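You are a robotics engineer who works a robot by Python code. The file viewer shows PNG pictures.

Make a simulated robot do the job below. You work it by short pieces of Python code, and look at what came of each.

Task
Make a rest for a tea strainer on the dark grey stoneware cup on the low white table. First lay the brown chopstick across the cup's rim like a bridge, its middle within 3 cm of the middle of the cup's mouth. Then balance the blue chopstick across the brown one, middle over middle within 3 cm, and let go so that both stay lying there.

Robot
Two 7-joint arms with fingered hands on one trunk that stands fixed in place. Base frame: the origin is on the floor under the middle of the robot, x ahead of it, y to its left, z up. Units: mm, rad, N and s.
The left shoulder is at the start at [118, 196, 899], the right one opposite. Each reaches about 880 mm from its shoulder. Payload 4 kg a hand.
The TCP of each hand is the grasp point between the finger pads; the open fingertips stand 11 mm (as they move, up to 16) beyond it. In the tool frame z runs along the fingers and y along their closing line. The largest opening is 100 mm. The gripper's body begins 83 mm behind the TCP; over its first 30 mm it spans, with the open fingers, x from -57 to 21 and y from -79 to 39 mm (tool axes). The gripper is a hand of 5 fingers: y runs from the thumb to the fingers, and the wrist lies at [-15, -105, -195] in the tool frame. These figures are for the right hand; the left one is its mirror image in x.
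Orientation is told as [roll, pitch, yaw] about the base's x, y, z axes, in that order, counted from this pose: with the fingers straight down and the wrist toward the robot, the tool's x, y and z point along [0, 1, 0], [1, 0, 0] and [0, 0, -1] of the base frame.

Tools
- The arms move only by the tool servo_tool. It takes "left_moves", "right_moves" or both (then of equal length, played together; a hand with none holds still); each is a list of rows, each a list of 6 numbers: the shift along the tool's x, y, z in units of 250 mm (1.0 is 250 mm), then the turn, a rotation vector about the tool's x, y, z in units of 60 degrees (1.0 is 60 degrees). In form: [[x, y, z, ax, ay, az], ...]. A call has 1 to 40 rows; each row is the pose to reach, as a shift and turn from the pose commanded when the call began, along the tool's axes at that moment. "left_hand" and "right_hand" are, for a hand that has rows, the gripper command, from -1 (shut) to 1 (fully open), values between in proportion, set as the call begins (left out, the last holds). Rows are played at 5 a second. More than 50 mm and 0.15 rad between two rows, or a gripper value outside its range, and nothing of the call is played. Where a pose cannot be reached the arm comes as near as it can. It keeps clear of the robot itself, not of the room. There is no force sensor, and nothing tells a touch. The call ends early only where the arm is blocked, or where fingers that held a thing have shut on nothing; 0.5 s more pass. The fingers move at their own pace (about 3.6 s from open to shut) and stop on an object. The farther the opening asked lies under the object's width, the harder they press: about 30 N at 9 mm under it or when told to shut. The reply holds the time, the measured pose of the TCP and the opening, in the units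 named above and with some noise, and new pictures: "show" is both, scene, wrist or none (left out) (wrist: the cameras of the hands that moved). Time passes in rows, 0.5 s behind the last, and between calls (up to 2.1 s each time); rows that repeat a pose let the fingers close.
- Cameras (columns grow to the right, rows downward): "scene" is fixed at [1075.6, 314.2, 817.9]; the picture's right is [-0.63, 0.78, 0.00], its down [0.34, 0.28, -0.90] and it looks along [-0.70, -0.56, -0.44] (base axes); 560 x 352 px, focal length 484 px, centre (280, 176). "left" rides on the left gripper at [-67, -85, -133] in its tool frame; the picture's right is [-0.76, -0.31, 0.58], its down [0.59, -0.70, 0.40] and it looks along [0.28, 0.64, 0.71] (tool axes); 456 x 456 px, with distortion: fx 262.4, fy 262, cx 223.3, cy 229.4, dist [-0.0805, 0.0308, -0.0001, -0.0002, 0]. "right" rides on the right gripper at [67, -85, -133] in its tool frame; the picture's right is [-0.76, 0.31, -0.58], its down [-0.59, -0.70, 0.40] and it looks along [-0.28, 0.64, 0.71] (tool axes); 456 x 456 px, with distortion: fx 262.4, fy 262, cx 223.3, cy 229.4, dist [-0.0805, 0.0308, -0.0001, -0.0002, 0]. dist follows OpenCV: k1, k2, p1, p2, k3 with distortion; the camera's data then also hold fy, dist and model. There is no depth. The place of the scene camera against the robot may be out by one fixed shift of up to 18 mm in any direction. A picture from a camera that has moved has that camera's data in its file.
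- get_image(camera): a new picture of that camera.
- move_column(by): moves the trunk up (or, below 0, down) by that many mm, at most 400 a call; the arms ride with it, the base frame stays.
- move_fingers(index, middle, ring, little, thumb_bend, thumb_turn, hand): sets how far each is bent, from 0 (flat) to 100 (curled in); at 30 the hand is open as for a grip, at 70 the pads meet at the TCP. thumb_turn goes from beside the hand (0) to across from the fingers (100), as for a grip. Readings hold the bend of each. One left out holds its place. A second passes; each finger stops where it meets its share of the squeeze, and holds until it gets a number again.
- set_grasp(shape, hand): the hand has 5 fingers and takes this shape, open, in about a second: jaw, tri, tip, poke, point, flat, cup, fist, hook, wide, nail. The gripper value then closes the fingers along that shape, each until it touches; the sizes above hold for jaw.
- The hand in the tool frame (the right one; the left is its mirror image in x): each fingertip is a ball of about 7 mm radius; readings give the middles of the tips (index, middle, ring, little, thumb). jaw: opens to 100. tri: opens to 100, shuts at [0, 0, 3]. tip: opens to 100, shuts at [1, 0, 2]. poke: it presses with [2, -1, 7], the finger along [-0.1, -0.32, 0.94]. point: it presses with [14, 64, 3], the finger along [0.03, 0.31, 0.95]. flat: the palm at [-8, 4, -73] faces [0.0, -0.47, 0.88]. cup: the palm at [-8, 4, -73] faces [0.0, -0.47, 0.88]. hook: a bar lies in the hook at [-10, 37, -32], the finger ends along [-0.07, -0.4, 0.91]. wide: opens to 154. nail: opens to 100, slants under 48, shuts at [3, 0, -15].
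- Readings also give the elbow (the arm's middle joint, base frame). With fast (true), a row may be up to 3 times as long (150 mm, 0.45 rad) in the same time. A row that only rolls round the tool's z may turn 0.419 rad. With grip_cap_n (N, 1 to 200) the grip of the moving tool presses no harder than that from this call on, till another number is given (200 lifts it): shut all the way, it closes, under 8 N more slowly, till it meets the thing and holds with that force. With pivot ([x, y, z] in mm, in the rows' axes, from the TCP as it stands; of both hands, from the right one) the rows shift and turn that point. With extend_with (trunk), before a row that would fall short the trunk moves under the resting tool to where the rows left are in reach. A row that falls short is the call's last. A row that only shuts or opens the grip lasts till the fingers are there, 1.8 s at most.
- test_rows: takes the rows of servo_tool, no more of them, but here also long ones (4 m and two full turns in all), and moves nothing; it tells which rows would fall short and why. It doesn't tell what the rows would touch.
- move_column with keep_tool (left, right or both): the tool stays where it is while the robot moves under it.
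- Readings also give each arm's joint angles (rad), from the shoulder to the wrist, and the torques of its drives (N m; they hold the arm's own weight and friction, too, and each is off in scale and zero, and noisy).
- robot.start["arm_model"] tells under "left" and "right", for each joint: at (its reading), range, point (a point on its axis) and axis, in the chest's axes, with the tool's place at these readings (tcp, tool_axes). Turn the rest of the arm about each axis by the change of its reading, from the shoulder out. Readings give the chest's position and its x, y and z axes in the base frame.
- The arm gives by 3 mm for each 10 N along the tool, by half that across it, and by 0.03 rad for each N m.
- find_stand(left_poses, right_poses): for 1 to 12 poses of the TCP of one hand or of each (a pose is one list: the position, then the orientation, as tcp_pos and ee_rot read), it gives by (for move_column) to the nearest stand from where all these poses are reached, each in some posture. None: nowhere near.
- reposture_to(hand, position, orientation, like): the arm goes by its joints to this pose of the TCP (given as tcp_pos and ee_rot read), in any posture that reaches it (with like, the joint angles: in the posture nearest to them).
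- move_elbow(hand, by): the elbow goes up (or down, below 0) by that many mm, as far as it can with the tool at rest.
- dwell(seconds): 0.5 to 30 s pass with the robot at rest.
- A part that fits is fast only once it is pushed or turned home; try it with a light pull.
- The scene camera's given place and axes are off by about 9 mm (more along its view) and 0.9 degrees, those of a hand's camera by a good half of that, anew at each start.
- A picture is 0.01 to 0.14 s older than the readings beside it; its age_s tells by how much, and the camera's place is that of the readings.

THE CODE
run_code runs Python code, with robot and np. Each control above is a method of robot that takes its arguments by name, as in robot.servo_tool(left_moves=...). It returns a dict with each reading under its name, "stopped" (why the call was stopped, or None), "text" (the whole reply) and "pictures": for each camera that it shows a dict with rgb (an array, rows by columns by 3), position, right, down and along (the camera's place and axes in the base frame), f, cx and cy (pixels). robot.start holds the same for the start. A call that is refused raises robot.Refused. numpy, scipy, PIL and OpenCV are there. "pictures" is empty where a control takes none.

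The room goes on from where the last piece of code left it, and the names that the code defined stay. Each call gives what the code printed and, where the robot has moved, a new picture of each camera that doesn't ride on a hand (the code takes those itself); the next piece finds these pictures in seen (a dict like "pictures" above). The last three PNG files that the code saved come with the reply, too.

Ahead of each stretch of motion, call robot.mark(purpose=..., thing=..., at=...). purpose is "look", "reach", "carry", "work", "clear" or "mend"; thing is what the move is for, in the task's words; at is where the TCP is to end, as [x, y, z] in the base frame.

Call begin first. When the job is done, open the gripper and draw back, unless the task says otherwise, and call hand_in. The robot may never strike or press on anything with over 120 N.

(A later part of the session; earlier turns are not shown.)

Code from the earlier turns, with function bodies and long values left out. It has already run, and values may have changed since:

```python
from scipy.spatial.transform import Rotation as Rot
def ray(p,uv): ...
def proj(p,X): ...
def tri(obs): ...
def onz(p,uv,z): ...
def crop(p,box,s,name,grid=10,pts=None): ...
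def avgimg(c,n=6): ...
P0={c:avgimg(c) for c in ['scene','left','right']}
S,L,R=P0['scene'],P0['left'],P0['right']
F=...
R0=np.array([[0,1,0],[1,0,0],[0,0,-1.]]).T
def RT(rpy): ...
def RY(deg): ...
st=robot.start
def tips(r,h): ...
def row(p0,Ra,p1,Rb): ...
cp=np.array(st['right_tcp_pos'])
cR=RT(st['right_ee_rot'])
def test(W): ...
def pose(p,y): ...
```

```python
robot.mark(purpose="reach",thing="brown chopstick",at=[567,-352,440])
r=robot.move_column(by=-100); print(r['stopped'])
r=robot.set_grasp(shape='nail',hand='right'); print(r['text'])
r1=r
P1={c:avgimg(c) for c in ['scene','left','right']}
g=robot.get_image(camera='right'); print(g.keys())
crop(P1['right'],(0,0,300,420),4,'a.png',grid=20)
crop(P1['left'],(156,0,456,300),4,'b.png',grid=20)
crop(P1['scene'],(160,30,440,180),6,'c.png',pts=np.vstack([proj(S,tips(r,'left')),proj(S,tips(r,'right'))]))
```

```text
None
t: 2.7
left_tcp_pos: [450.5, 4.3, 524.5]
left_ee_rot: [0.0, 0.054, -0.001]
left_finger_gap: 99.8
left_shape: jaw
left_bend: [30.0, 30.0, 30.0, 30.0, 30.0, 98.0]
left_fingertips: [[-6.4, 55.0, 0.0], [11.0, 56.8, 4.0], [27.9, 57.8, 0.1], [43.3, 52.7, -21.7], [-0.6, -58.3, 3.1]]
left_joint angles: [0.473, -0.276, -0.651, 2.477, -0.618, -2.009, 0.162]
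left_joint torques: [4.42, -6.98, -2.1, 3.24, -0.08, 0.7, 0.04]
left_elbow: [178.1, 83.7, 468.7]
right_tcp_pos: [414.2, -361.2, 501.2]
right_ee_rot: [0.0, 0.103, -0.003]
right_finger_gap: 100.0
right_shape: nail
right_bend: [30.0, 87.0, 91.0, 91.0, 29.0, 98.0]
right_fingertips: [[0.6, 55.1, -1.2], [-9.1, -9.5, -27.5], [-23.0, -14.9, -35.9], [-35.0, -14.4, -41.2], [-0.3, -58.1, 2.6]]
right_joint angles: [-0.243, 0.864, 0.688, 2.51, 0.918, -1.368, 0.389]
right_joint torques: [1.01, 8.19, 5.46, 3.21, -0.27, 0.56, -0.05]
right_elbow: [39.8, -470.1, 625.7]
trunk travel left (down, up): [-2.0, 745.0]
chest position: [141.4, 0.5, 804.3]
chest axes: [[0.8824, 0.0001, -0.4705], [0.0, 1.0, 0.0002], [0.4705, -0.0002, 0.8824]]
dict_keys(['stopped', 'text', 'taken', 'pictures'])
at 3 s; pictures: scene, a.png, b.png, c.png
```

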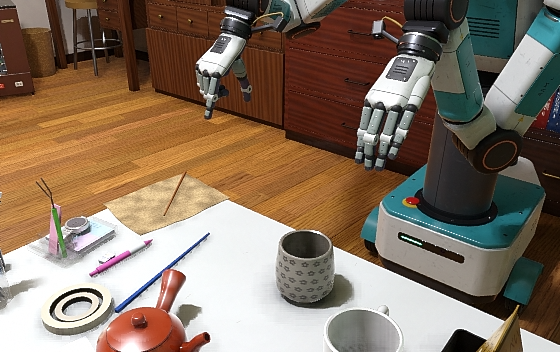

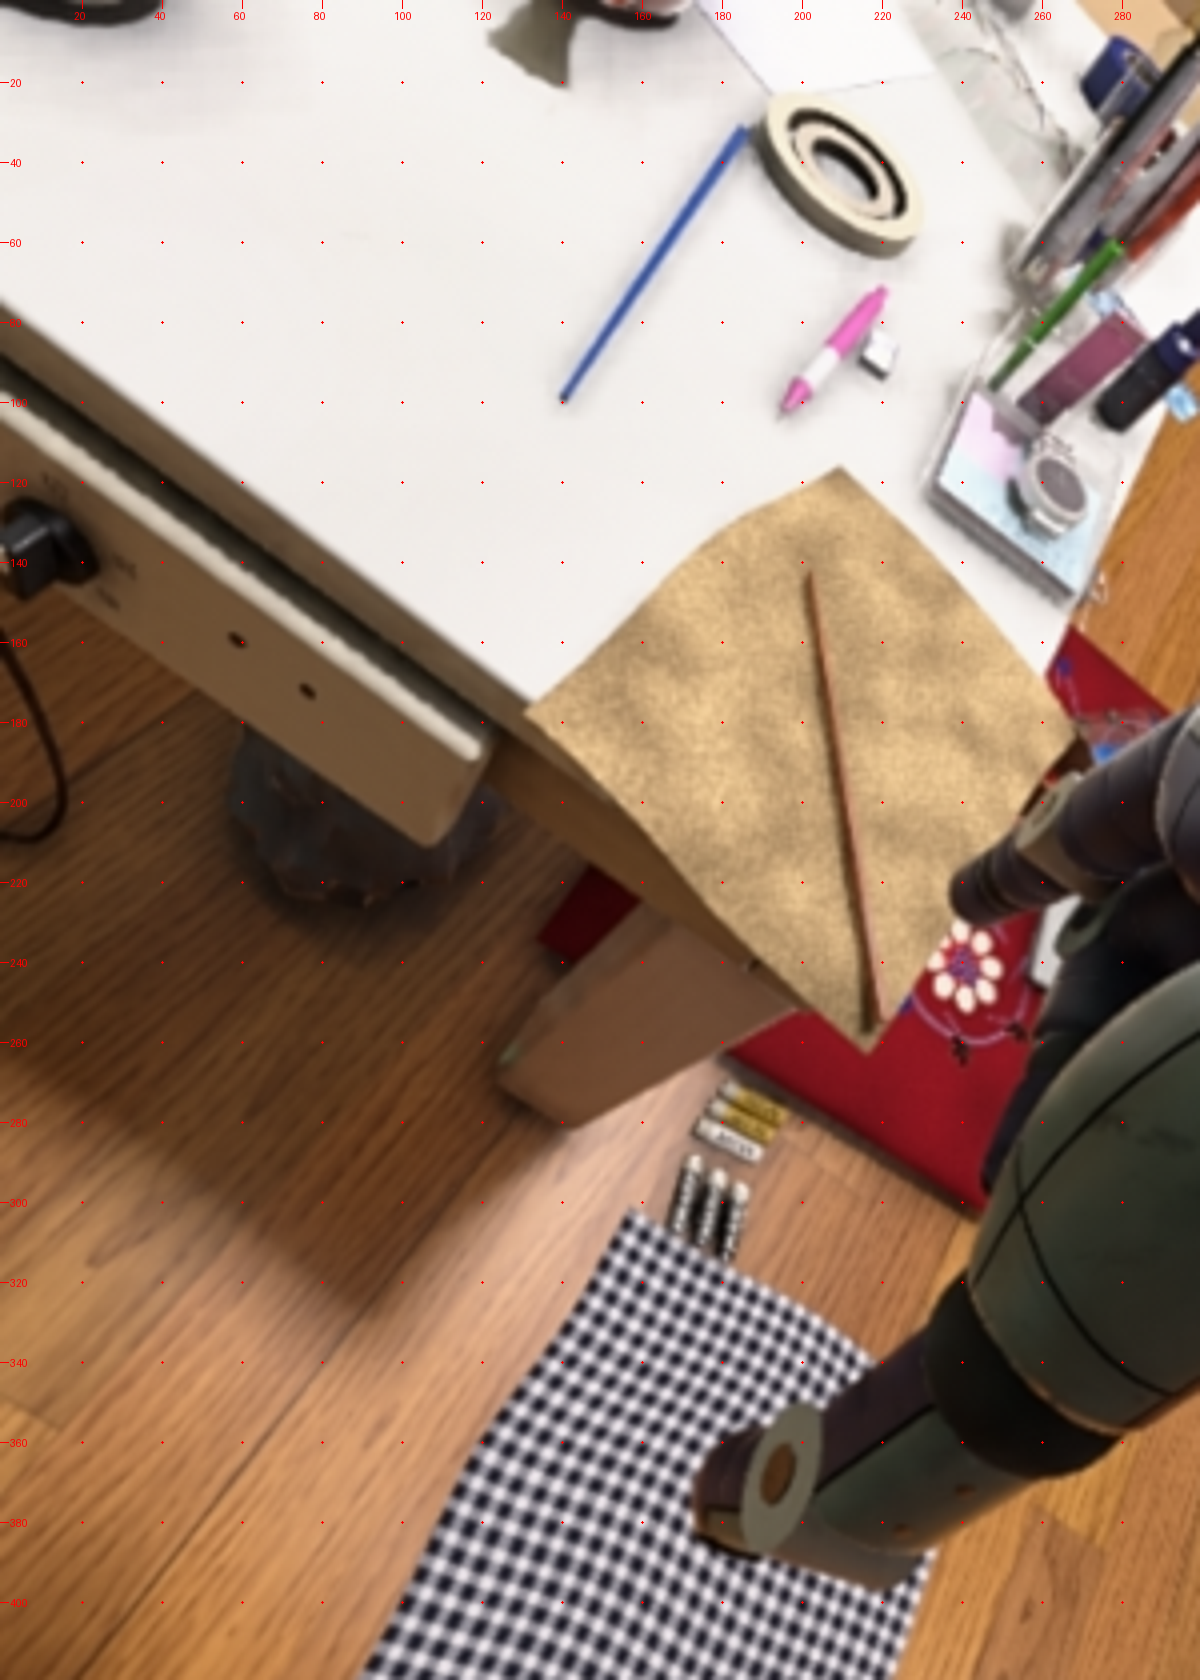

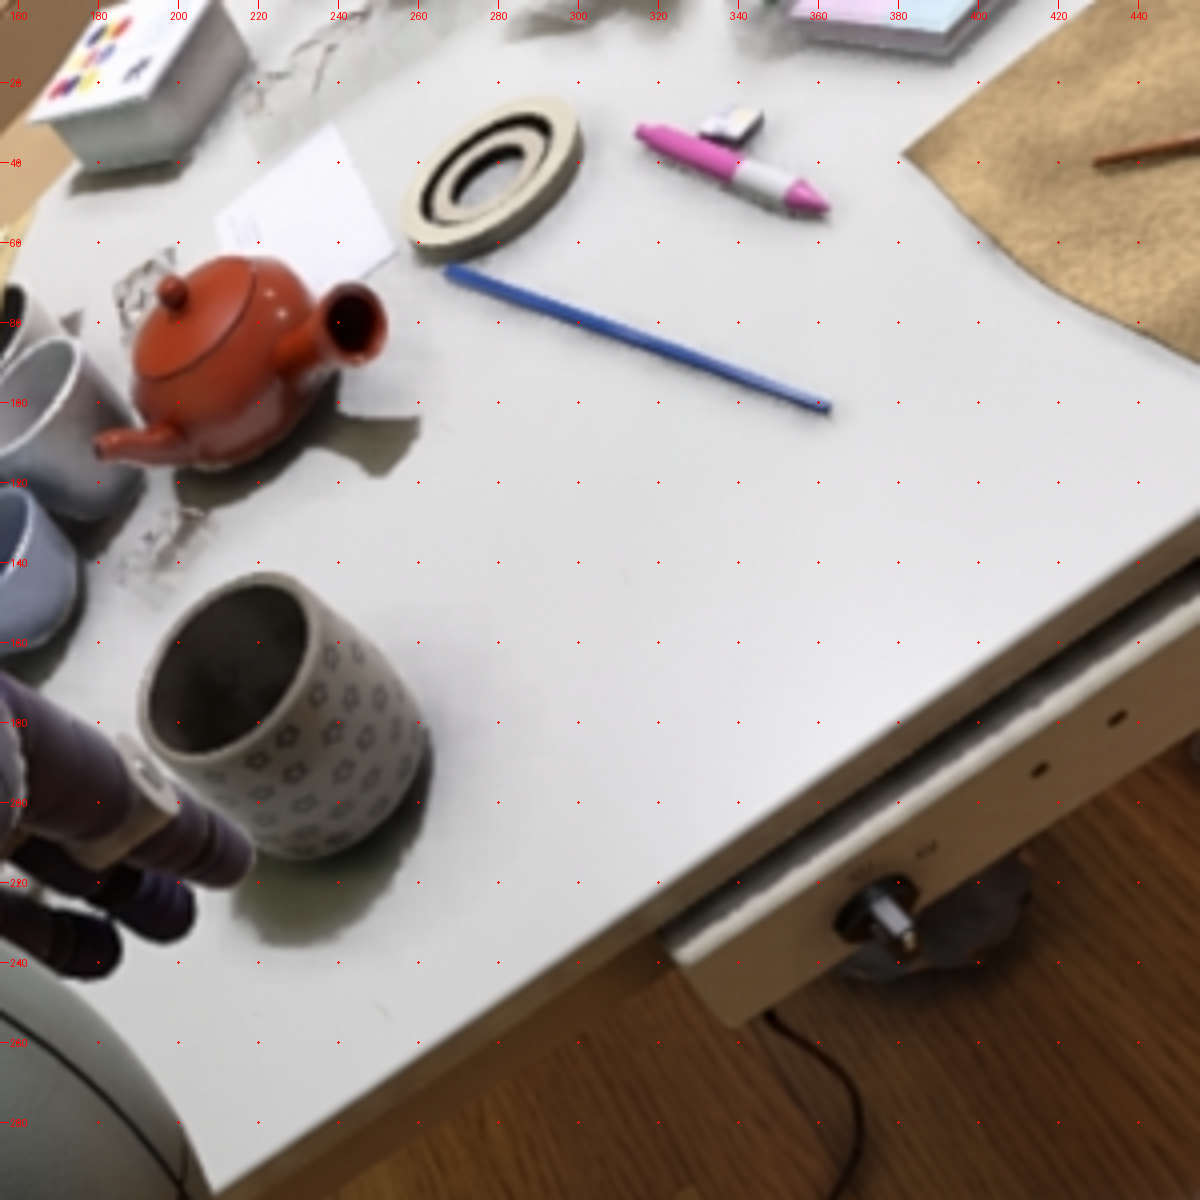

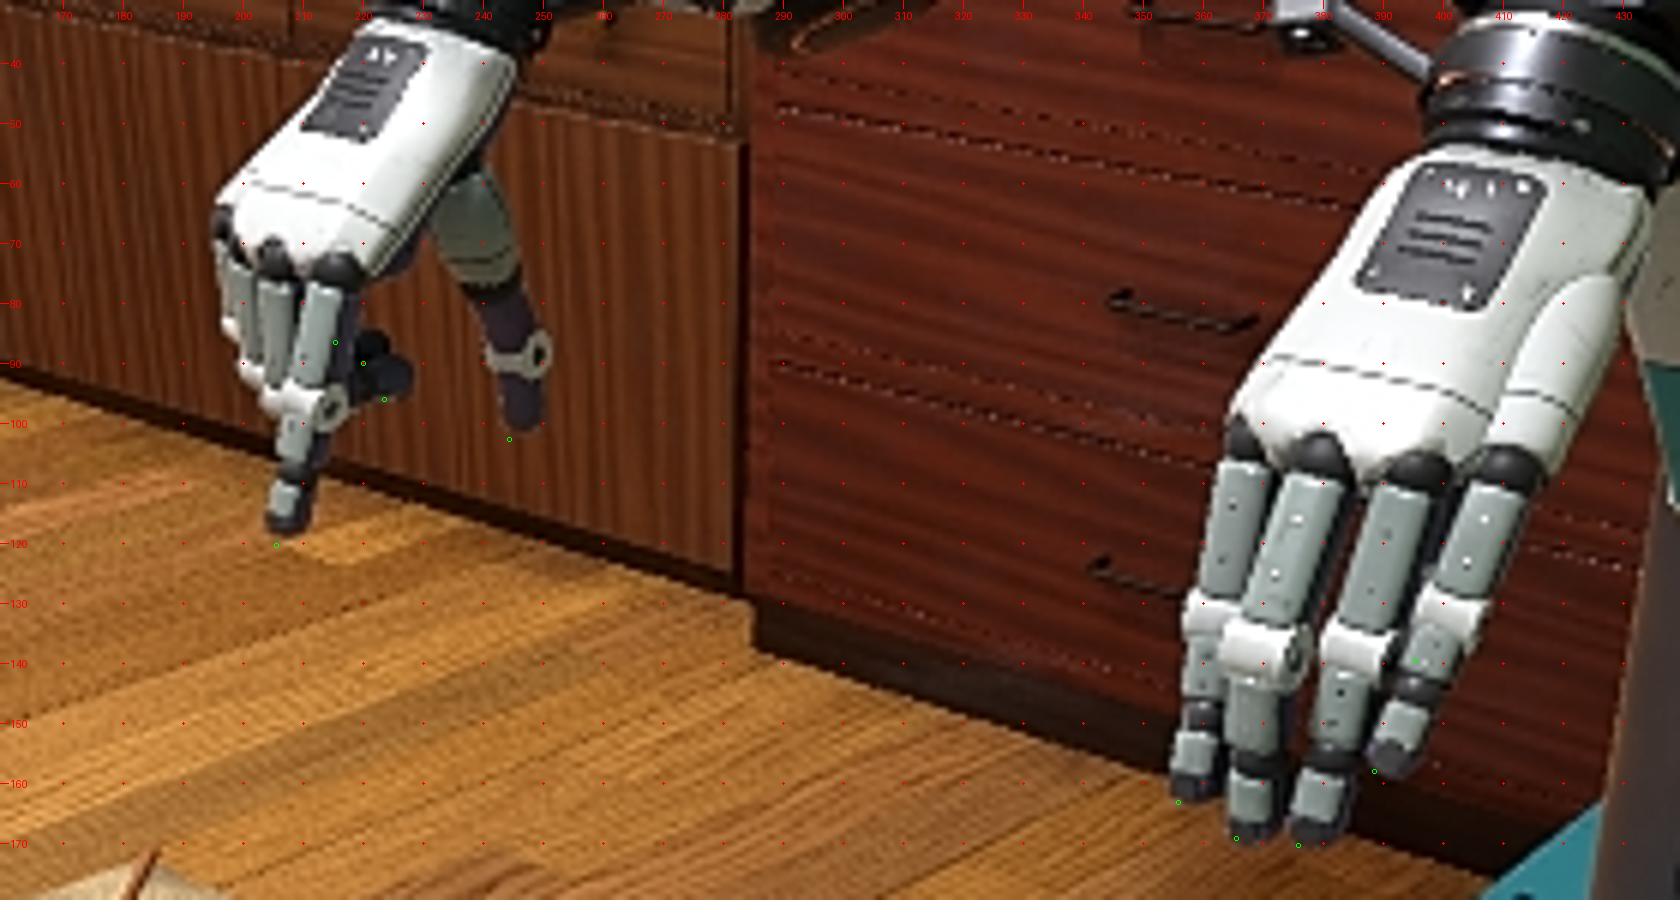

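```python
from scipy.interpolate import CubicSpline, PchipInterpolator
from scipy.spatial.transform import Slerp
CMD={h:(np.array(r1[h+'_tcp_pos']),RT(r1[h+'_ee_rot'])) for h in ['left','right']}
def path(h,W,n,ease=True):
    p0,Ra=CMD[h]
    Ps=np.array([p0]+[w[0] for w in W],float); Rs=[Ra]+[w[1] for w in W]
    rv=np.array([Rot.from_matrix(Q@Ra.T).as_rotvec() for Q in Rs])
    d=np.maximum(np.linalg.norm(np.diff(Ps,axis=0),axis=1),np.linalg.norm(np.diff(rv,axis=0),axis=1)*280)+1e-3
    s=np.r_[0,np.cumsum(d)]/d.sum()
    fp=PchipInterpolator(s,Ps); fr=PchipInterpolator(s,rv)
    t=np.arange(1,n+1)/n
    if ease: t=0.35*t+0.65*(1-np.cos(np.pi*t))/2
    return [(fp(x),Rot.from_rotvec(fr(x)).as_matrix()@Ra) for x in t]
def rows(h,Q): return [[float(x) for x in row(*CMD[h],p,Rm)] for p,Rm in Q]
def play(right=None,left=None,**kw):
    global last
    if right: kw['right_moves']=rows('right',right)
    if left: kw['left_moves']=rows('left',left)
    r=robot.servo_tool(**kw)
    if right: CMD['right']=(np.array(right[-1][0],float),right[-1][1])
    if left: CMD['left']=(np.array(left[-1][0],float),left[-1][1])
    last=r
    print('stopped',r['stopped'],'cmd',CMD['right'][0].round(1))
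    print('\n'.join(l for l in r['text'].split('\n') if not l.startswith('left') or left))
    return r
for lp in ([450,240,580],[440,300,580]):
  for a,b in [(30,-60),(11,-79),(-54,36)]:
    W=[([567,-352,430],-54),([567,-352,362],-54),([567,-352,500],-54),([636,0,500],a),([636,0,435],a),([636,0,500],a),([740,-181,480],-79),([740,-181,358],-79),([740,-181,500],-79),([636,0,500],b),([636,0,440],b)]
    t=robot.test_rows(right_moves=rows('right',[(p,RY(y)) for p,y in W]),left_moves=rows('left',[(lp,RY(0))]*len(W)))
    print(lp,a,b,t['text'][:330])
```

```text
[450, 240, 580] 30 -60 left hand would fall short: row 1, 2, 3, 4, 5, 6, 7, 8, 9, 10, 11 (row 1: the arm would meet the robot's body; short by 242.0 mm and 0.052 rad; the last pose is in reach with the trunk moved by 100.0 mm; with extend_with the robot looks for a place from which the rows are in reach)
left fingertips at the last pose, as now bent (
[450, 240, 580] 11 -79 left hand would fall short: row 1, 2, 3, 4, 5, 6, 7, 8, 9, 10, 11 (row 1: the arm would meet the robot's body; short by 242.0 mm and 0.052 rad; the last pose is in reach with the trunk moved by 100.0 mm; with extend_with the robot looks for a place from which the rows are in reach)
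left fingertips at the last pose, as now bent (
[450, 240, 580] -54 36 left hand would fall short: row 1, 2, 3, 4, 5, 6, 7, 8, 9, 10, 11 (row 1: the arm would meet the robot's body; short by 242.0 mm and 0.052 rad; the last pose is in reach with the trunk moved by 100.0 mm; with extend_with the robot looks for a place from which the rows are in reach)
left fingertips at the last pose, as now bent (
[440, 300, 580] 30 -60 left hand would fall short: row 1, 2, 3, 4, 5, 6, 7, 8, 9, 10, 11 (row 1: the arm would meet the robot's body; short by 301.0 mm and 0.052 rad; the last pose is in reach with the trunk moved by 100.0 mm; with extend_with the robot looks for a place from which the rows are in reach)
left fingertips at the last pose, as now bent (
[440, 300, 580] 11 -79 left hand would fall short: row 1, 2, 3, 4, 5, 6, 7, 8, 9, 10, 11 (row 1: the arm would meet the robot's body; short by 301.0 mm and 0.052 rad; the last pose is in reach with the trunk moved by 100.0 mm; with extend_with the robot looks for a place from which the rows are in reach)
left fingertips at the last pose, as now bent (
[440, 300, 580] -54 36 left hand would fall short: row 1, 2, 3, 4, 5, 6, 7, 8, 9, 10, 11 (row 1: the arm would meet the robot's body; short by 301.0 mm and 0.052 rad; the last pose is in reach with the trunk moved by 100.0 mm; with extend_with the robot looks for a place from which the rows are in reach)
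left fingertips at the last pose, as now bent (
at 3 s; pictures: scene
```

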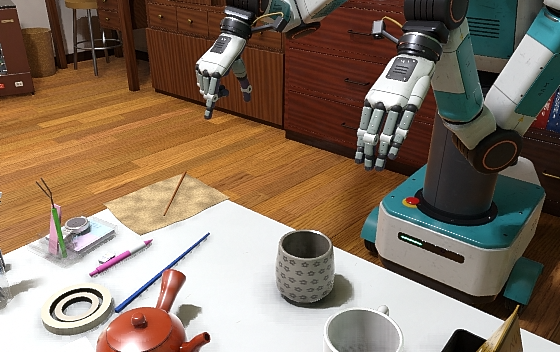

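```python
def short(t): return ' | '.join(l for l in t['text'].split('\n') if 'fingertips' not in l)[:420]
for W in ([([520,240,600],0)],[([520,260,620],20)],[([500,20,560],0),([500,260,620],0)],[([490,40,540],0),([470,290,600],15)],[([490,60,540],5),([450,330,580],25)],[([480,280,560],20)]):
    print(W,short(robot.test_rows(left_moves=rows('left',[(p,RY(y)) for p,y in W]))))
```

```text
[([520, 240, 600], 0)] left hand would fall short: row 1 (row 1: the arm would meet the robot's body; short by 257.0 mm and 0.07 rad; another posture of the arm reaches the last pose; with extend_with the robot looks for a place from which the rows are in reach)
[([520, 260, 620], 20)] left hand would fall short: row 1 (row 1: the arm would meet the robot's body; short by 282.0 mm and 0.349 rad; the last pose is in reach with the trunk moved by 50.0 mm; with extend_with the robot looks for a place from which the rows are in reach)
[([500, 20, 560], 0), ([500, 260, 620], 0)] left hand would fall short: row 1, 2 (row 1: the arm would meet the robot's body; short by 63.0 mm and 0.07 rad; the last pose is in reach with the trunk moved by 50.0 mm; with extend_with the robot looks for a place from which the rows are in reach)
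[([490, 40, 540], 0), ([470, 290, 600], 15)] left hand would fall short: row 2 (row 2: joint 4, 6 at its end (1 is at the shoulder); short by 238.0 mm and 0.227 rad; the last pose is in reach with the trunk moved by 100.0 mm; with extend_with the robot looks for a place from which the rows are in reach)
[([490, 60, 540], 5), ([450, 330, 580], 25)] left hand would fall short: row 2 (row 2: joint 4, 6 at its end (1 is at the shoulder); short by 266.0 mm and 0.332 rad; the last pose is in reach with the trunk moved by 100.0 mm; with extend_with the robot looks for a place from which the rows are in reach)
[([480, 280, 560], 20)] left hand would fall short: row 1 (row 1: the arm would meet the robot's body; short by 279.0 mm and 0.349 rad; the last pose is in reach with the trunk moved by 50.0 mm; with extend_with the robot looks for a place from which the rows are in reach)
at 3 s; pictures: scene
```

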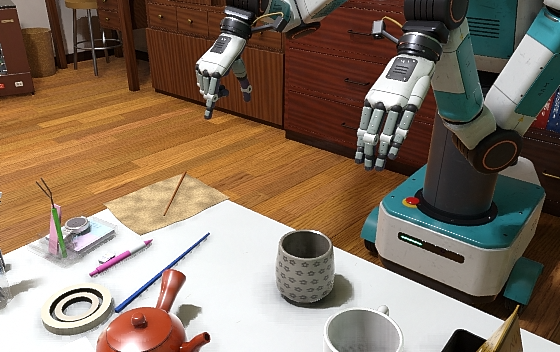

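```python
AM=robot.start['arm_model']
def fk(h,q,r):
    m=AM[h]; Rm=np.eye(3); t=np.zeros(3); pts=[]
    for i in range(7):
        a=np.array(m['axis'][i]);p=np.array(m['point'][i]);Q=Rot.from_rotvec(a/np.linalg.norm(a)*(q[i]-m['at'][i])).as_matrix()
        pts.append(Rm@p+t)
        t=Rm@(p-Q@p)+t; Rm=Rm@Q
    C=np.array(r['chest axes']).T; c=np.array(r['chest position'])
    T=Rot.from_matrix(C@Rm@np.array(m['tool_axes']).T).as_matrix()
    return C@(Rm@np.array(m['tcp'])+t)+c,T,np.array(pts)@C.T+c
def rpy(T): return Rot.from_matrix(T@R0.T).as_euler('xyz')
q0=np.array(r1['left_joint angles'])
for q in [q0,[0.47,0.1,-0.3,2.4,-0.3,-1.9,0.16],[0.47,0.2,0,2.4,0,-1.9,0.1],[0.47,0.1,-0.65,2.4,-0.6,-1.9,0.16],[0.4,0.2,-0.3,2.4,-0.1,-1.9,0.16]]:
    p,T,pts=fk('left',q,r1);print(p.round(),rpy(T).round(2),pts[3].round(),pts[5].round())
for W in ([([500,260,580],[0,-0.2,0])],[([490,300,570],[0,-0.2,0.2])],[([480,300,550],[0,-0.1,0.2])],[([490,80,530],[0,-0.05,0.05]),([480,300,560],[0,-0.2,0.2])]):
    print(W,short(robot.test_rows(left_moves=rows('left',[(p,RT(y)) for p,y in W]))))
```

```text
[451.   6. 525.] [-0.    0.05  0.  ] [178.  86. 470.] [356.  21. 725.]
[491. 167. 449.] [0.22 0.11 0.09] [181. 222. 452.] [411. 131. 653.]
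[496. 246. 454.] [0.15 0.15 0.11] [183. 265. 458.] [423. 223. 663.]
[471. 107. 457.] [ 0.4   0.03 -0.04] [176. 213. 452.] [368.  49. 646.]
[456. 163. 416.] [ 0.19  0.24 -0.06] [157. 256. 456.] [400. 145. 630.]
[([500, 260, 580], [0, -0.2, 0])] left hand would fall short: row 1 (row 1: joint 4, 6 at its end (1 is at the shoulder); short by 249.0 mm and 0.244 rad; the last pose is in reach with the trunk moved by 100.0 mm; with extend_with the robot looks for a place from which the rows are in reach)
[([490, 300, 570], [0, -0.2, 0.2])] left hand would fall short: row 1 (row 1: joint 4, 6 at its end (1 is at the shoulder); short by 281.0 mm and 0.297 rad; the last pose is in reach with the trunk moved by 100.0 mm; with extend_with the robot looks for a place from which the rows are in reach)
[([480, 300, 550], [0, -0.1, 0.2])] left hand would fall short: row 1 (row 1: joint 4, 6 at its end (1 is at the shoulder); short by 280.0 mm and 0.244 rad; the last pose is in reach with the trunk moved by 50.0 mm; with extend_with the robot looks for a place from which the rows are in reach)
[([490, 80, 530], [0, -0.05, 0.05]), ([480, 300, 560], [0, -0.2, 0.2])] left hand would fall short: row 1, 2 (row 1: joint 4, 6 at its end (1 is at the shoulder); short by 50.0 mm and 0.07 rad; the last pose is in reach with the trunk moved by 100.0 mm; with extend_with the robot looks for a place from which the rows are in reach)
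at 3 s; pictures: scene
```

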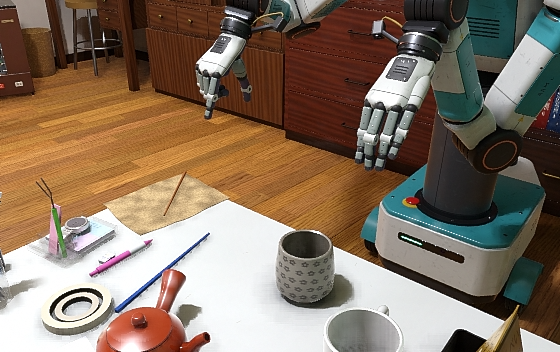

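```python
cands={}
for i,q in enumerate([[0.5,0.1,0.3,2.4,0,-1.35,0.1],[0.5,0.2,0.3,2.4,-0.3,-1.4,0.1],[0.45,0.3,0.2,2.4,-0.5,-1.3,0.1],[0.5,0.1,0.5,2.4,-0.3,-1.4,0.1]]):
    Q=[fk('left',q0+(np.array(q)-q0)*t,r1)[:2] for t in np.linspace(0,1,13)[1:]]
    cands[i]=Q
    print(q,[Q[j][0].round().tolist() for j in (2,5,8,11)],rpy(Q[-1][1]).round(2))
    print(short(robot.test_rows(left_moves=rows('left',Q))))
```

```text
[0.5, 0.1, 0.3, 2.4, 0, -1.35, 0.1] [[502.0, 71.0, 504.0], [544.0, 150.0, 498.0], [574.0, 240.0, 511.0], [588.0, 336.0, 546.0]] [ 0.   -0.45  0.35]
every row is in reach
[0.5, 0.2, 0.3, 2.4, -0.3, -1.4, 0.1] [[501.0, 93.0, 501.0], [537.0, 197.0, 498.0], [558.0, 309.0, 519.0], [559.0, 421.0, 567.0]] [ 0.31 -0.49  0.45]
every row is in reach
[0.45, 0.3, 0.2, 2.4, -0.5, -1.3, 0.1] [[501.0, 102.0, 500.0], [537.0, 212.0, 501.0], [557.0, 327.0, 533.0], [559.0, 435.0, 596.0]] [ 0.62 -0.59  0.3 ]
every row is in reach
[0.5, 0.1, 0.5, 2.4, -0.3, -1.4, 0.1] [[503.0, 103.0, 501.0], [534.0, 219.0, 495.0], [540.0, 346.0, 512.0], [516.0, 471.0, 553.0]] [ 0.2  -0.46  0.7 ]
every row is in reach
at 3 s; pictures: scene
```

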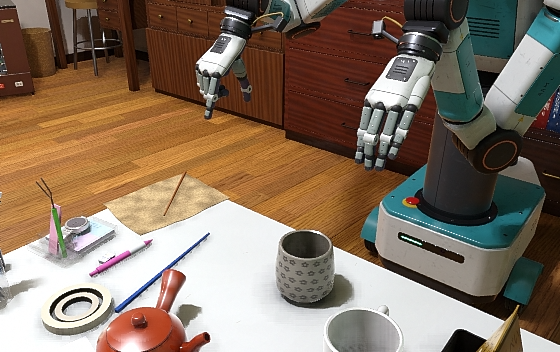

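```python
for z in (450,500,550): print(onz(S,(518,305),z).round(),onz(S,(363,335),z).round())
for i,q in enumerate([[0.72,0.05,0.15,2.42,-0.3,-1.55,0.1],[0.68,0.05,0.2,2.43,-0.3,-1.5,0.1]]):
    Q=[fk('left',q0+(np.array(q)-q0)*t,r1)[:2] for t in np.linspace(0,1,13)[1:]]
    cands[i]=Q
    print(q,[Q[j][0].round().tolist() for j in (2,5,8,11)],rpy(Q[-1][1]).round(2), proj(S,Q[-1][0]))
    for a,b in [(30,-60),(11,-79),(-54,36)]:
        W=[([567,-352,362],-54),([567,-352,480],-54),([636,0,480],a),([636,0,435],a),([636,0,480],a),([740,-181,480],-79),([740,-181,358],-79),([740,-181,480],-79),([636,0,480],b),([636,0,440],b)]
        QR=path('right',[([567,-352,430],RY(-54))],12)+[(p,RY(y)) for p,y in W]
        print(a,b,short(robot.test_rows(right_moves=rows('right',QR),left_moves=rows('left',Q+[Q[-1]]*len(W)))))
```

```text
[582. 258. 450.] [730. 146. 450.]
[649. 265. 500.] [777. 169. 500.]
[716. 273. 550.] [824. 192. 550.]
[0.72, 0.05, 0.15, 2.42, -0.3, -1.55, 0.1] [[506.0, 71.0, 524.0], [554.0, 147.0, 538.0], [589.0, 230.0, 567.0], [607.0, 319.0, 611.0]] [ 0.07 -0.49  0.44] [625.21268715 205.68165896]
30 -60 every row is in reach
11 -79 every row is in reach
-54 36 every row is in reach
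[0.68, 0.05, 0.2, 2.43, -0.3, -1.5, 0.1] [[507.0, 75.0, 522.0], [553.0, 156.0, 534.0], [585.0, 246.0, 562.0], [599.0, 340.0, 605.0]] [ 0.07 -0.51  0.47] [653.28470517 214.65872915]
30 -60 every row is in reach
11 -79 every row is in reach
-54 36 every row is in reach
at 3 s; pictures: scene
```

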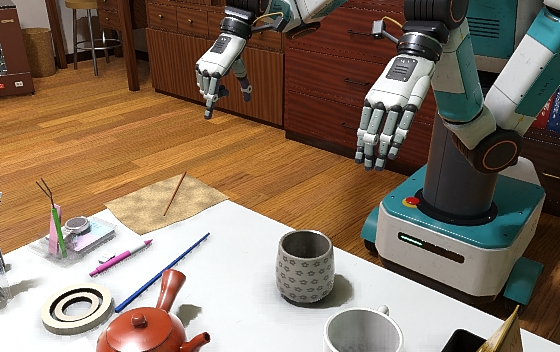

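```python
from scipy.optimize import least_squares
def ik(h,p,T,qi,r):
    lo,hi=np.array(AM[h]['range']).T
    def f(q):
        pp,TT,_=fk(h,q,r);return np.r_[pp-p,200*Rot.from_matrix(TT@T.T).as_rotvec(),2*(q-qi)]
    return least_squares(f,np.clip(qi,lo+.06,hi-.06),bounds=(lo+.05,hi-.05)).x
for i,(p,e) in enumerate([([570,250,590],[0,-0.3,-0.55]),([570,270,590],[0,-0.25,-0.65])]):
    q=ik('left',np.array(p),RT(e),np.array([0.7,0.2,0.1,2.4,-0.3,-1.6,0.1]),r1)
    tt=np.linspace(0,1,15)[1:];tt=0.35*tt+0.65*(1-np.cos(np.pi*tt))/2
    Q=[fk('left',q0+(q-q0)*t,r1)[:2] for t in tt]
    cands[i]=Q
    pp,T=Q[-1];cam=dict(P0['left']);Rr=T@RT(st['left_ee_rot']).T
    cam['position']=pp+T@[-67,-85,-133]
    for k in['right','down','along']:cam[k]=Rr@cam[k]
    print(q.round(2),[Q[j][0].round().tolist() for j in (2,5,8,11,13)],rpy(Q[-1][1]).round(2), proj(cam,[636,0,450]))
    for a,b in [(30,-60),(11,-79),(-54,36)]:
        W=[([567,-352,362],-54),([567,-352,480],-54),([636,0,480],a),([636,0,435],a),([636,0,480],a),([740,-181,480],-79),([740,-181,358],-79),([740,-181,480],-79),([636,0,480],b),([636,0,440],b),([636,0,540],b)]
        QR=path('right',[([567,-352,430],RY(-54))],14)+[(p,RY(y)) for p,y in W]
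        print(a,b,short(robot.test_rows(right_moves=rows('right',QR),left_moves=rows('left',Q+[Q[-1]]*len(W)))))
```

```text
[ 0.75  0.23  0.42  2.3   0.87 -1.82 -0.38] [[475.0, 32.0, 507.0], [514.0, 90.0, 496.0], [551.0, 166.0, 520.0], [568.0, 228.0, 567.0], [570.0, 250.0, 590.0]] [ 0.   -0.3  -0.55] [374.44647535 159.33020016]
30 -60 every row is in reach
11 -79 every row is in reach
-54 36 every row is in reach
[ 0.82  0.26  0.46  2.21  0.95 -1.93 -0.48] [[475.0, 34.0, 504.0], [515.0, 96.0, 490.0], [552.0, 178.0, 514.0], [569.0, 246.0, 565.0], [570.0, 270.0, 590.0]] [ 0.   -0.25 -0.65] [354.64197464 147.08872728]
30 -60 every row is in reach
11 -79 every row is in reach
-54 36 every row is in reach
at 3 s; pictures: scene
```

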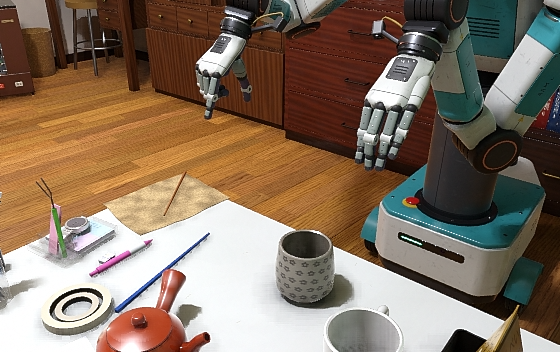

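```python
q=ik('left',np.array([570,250,590]),RT([0,-0.3,-0.55]),np.array([0.7,0.2,0.1,2.4,-0.3,-1.6,0.1]),r1)
Q=[fk('left',q0+(q-q0)*t+np.array([0.44*t*(1-t),0,0,0.2*t*(1-t),0,0,0]),r1)[:2] for t in tt]
print([x[0].round().tolist() for x in Q])
QR=path('right',[([567,-353,415],RY(-54))],14)
s=short(robot.test_rows(right_moves=rows('right',QR),left_moves=rows('left',Q)));print(s)
if s.startswith('every'):
    robot.mark(purpose="reach",thing="brown chopstick",at=[567,-353,415])
    r2=play(QR,Q,right_hand=-0.68)
    P2={c:avgimg(c) for c in ['scene','left','right']}
    crop(P2['right'],(0,0,456,456),3,'a.png',grid=20,pts=proj(P2['right'],tips(r2,'right')))
    crop(P2['left'],(156,0,456,300),4,'b.png',grid=20)
    crop(P2['scene'],(100,100,260,240),8,'c.png',pts=proj(S,tips(r2,'right')))
```

```text
[[460.0, 12.0, 526.0], [473.0, 21.0, 528.0], [489.0, 34.0, 532.0], [506.0, 50.0, 537.0], [524.0, 69.0, 543.0], [540.0, 91.0, 549.0], [554.0, 115.0, 556.0], [564.0, 140.0, 563.0], [571.0, 165.0, 570.0], [574.0, 188.0, 575.0], [575.0, 209.0, 580.0], [574.0, 227.0, 585.0], [572.0, 241.0, 588.0], [570.0, 250.0, 590.0]]
every row is in reach
stopped None cmd [ 567. -353.  415.]
t: 5.9
left_tcp_pos: [570.4, 249.9, 590.5]
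left_ee_rot: [0.002, -0.299, -0.553]
left_finger_gap: 99.8
left_shape: jaw
left_bend: [30.0, 30.0, 30.0, 30.0, 30.0, 98.0]
left_fingertips: [[-6.4, 55.0, 0.0], [11.0, 56.8, 4.0], [27.9, 57.8, 0.1], [43.3, 52.7, -21.7], [-0.6, -58.3, 3.1]]
left_joint angles: [0.67, 0.429, 0.333, 2.306, 0.977, -1.641, -0.25]
left_joint torques: [7.57, 6.73, 2.89, 2.96, 0.22, 0.9, 0.09]
left_elbow: [241.2, 346.9, 498.5]
right_tcp_pos: [567.1, -351.5, 412.9]
right_ee_rot: [-0.001, -0.002, -0.939]
right_finger_gap: 15.5
right_shape: nail
right_bend: [74.0, 91.0, 93.0, 96.0, 48.0, 100.0]
right_fingertips: [[2.5, 15.3, -15.3], [-9.1, -11.1, -32.5], [-24.0, -17.9, -41.2], [-32.9, -16.3, -49.4], [2.9, -16.4, -15.1]]
right_joint angles: [0.571, 0.641, -0.202, 2.07, 0.044, -1.761, 1.232]
right_joint torques: [8.78, 7.97, 4.63, 5.51, -0.82, 0.26, -0.01]
right_elbow: [209.9, -395.5, 520.7]
left joints allow a turn about the tool's z of: [3.491, -1.222]
right joints allow a turn about the tool's z of: [0.349, -4.538]
trunk travel left (down, up): [-2.0, 745.0]
chest position: [141.4, 0.6, 804.4]
chest axes: [[0.8825, -0.0001, -0.4704], [0.0001, 1.0, 0.0], [0.4704, 0.0, 0.8825]]
at 6 s; pictures: scene, a.png, b.png, c.png
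```

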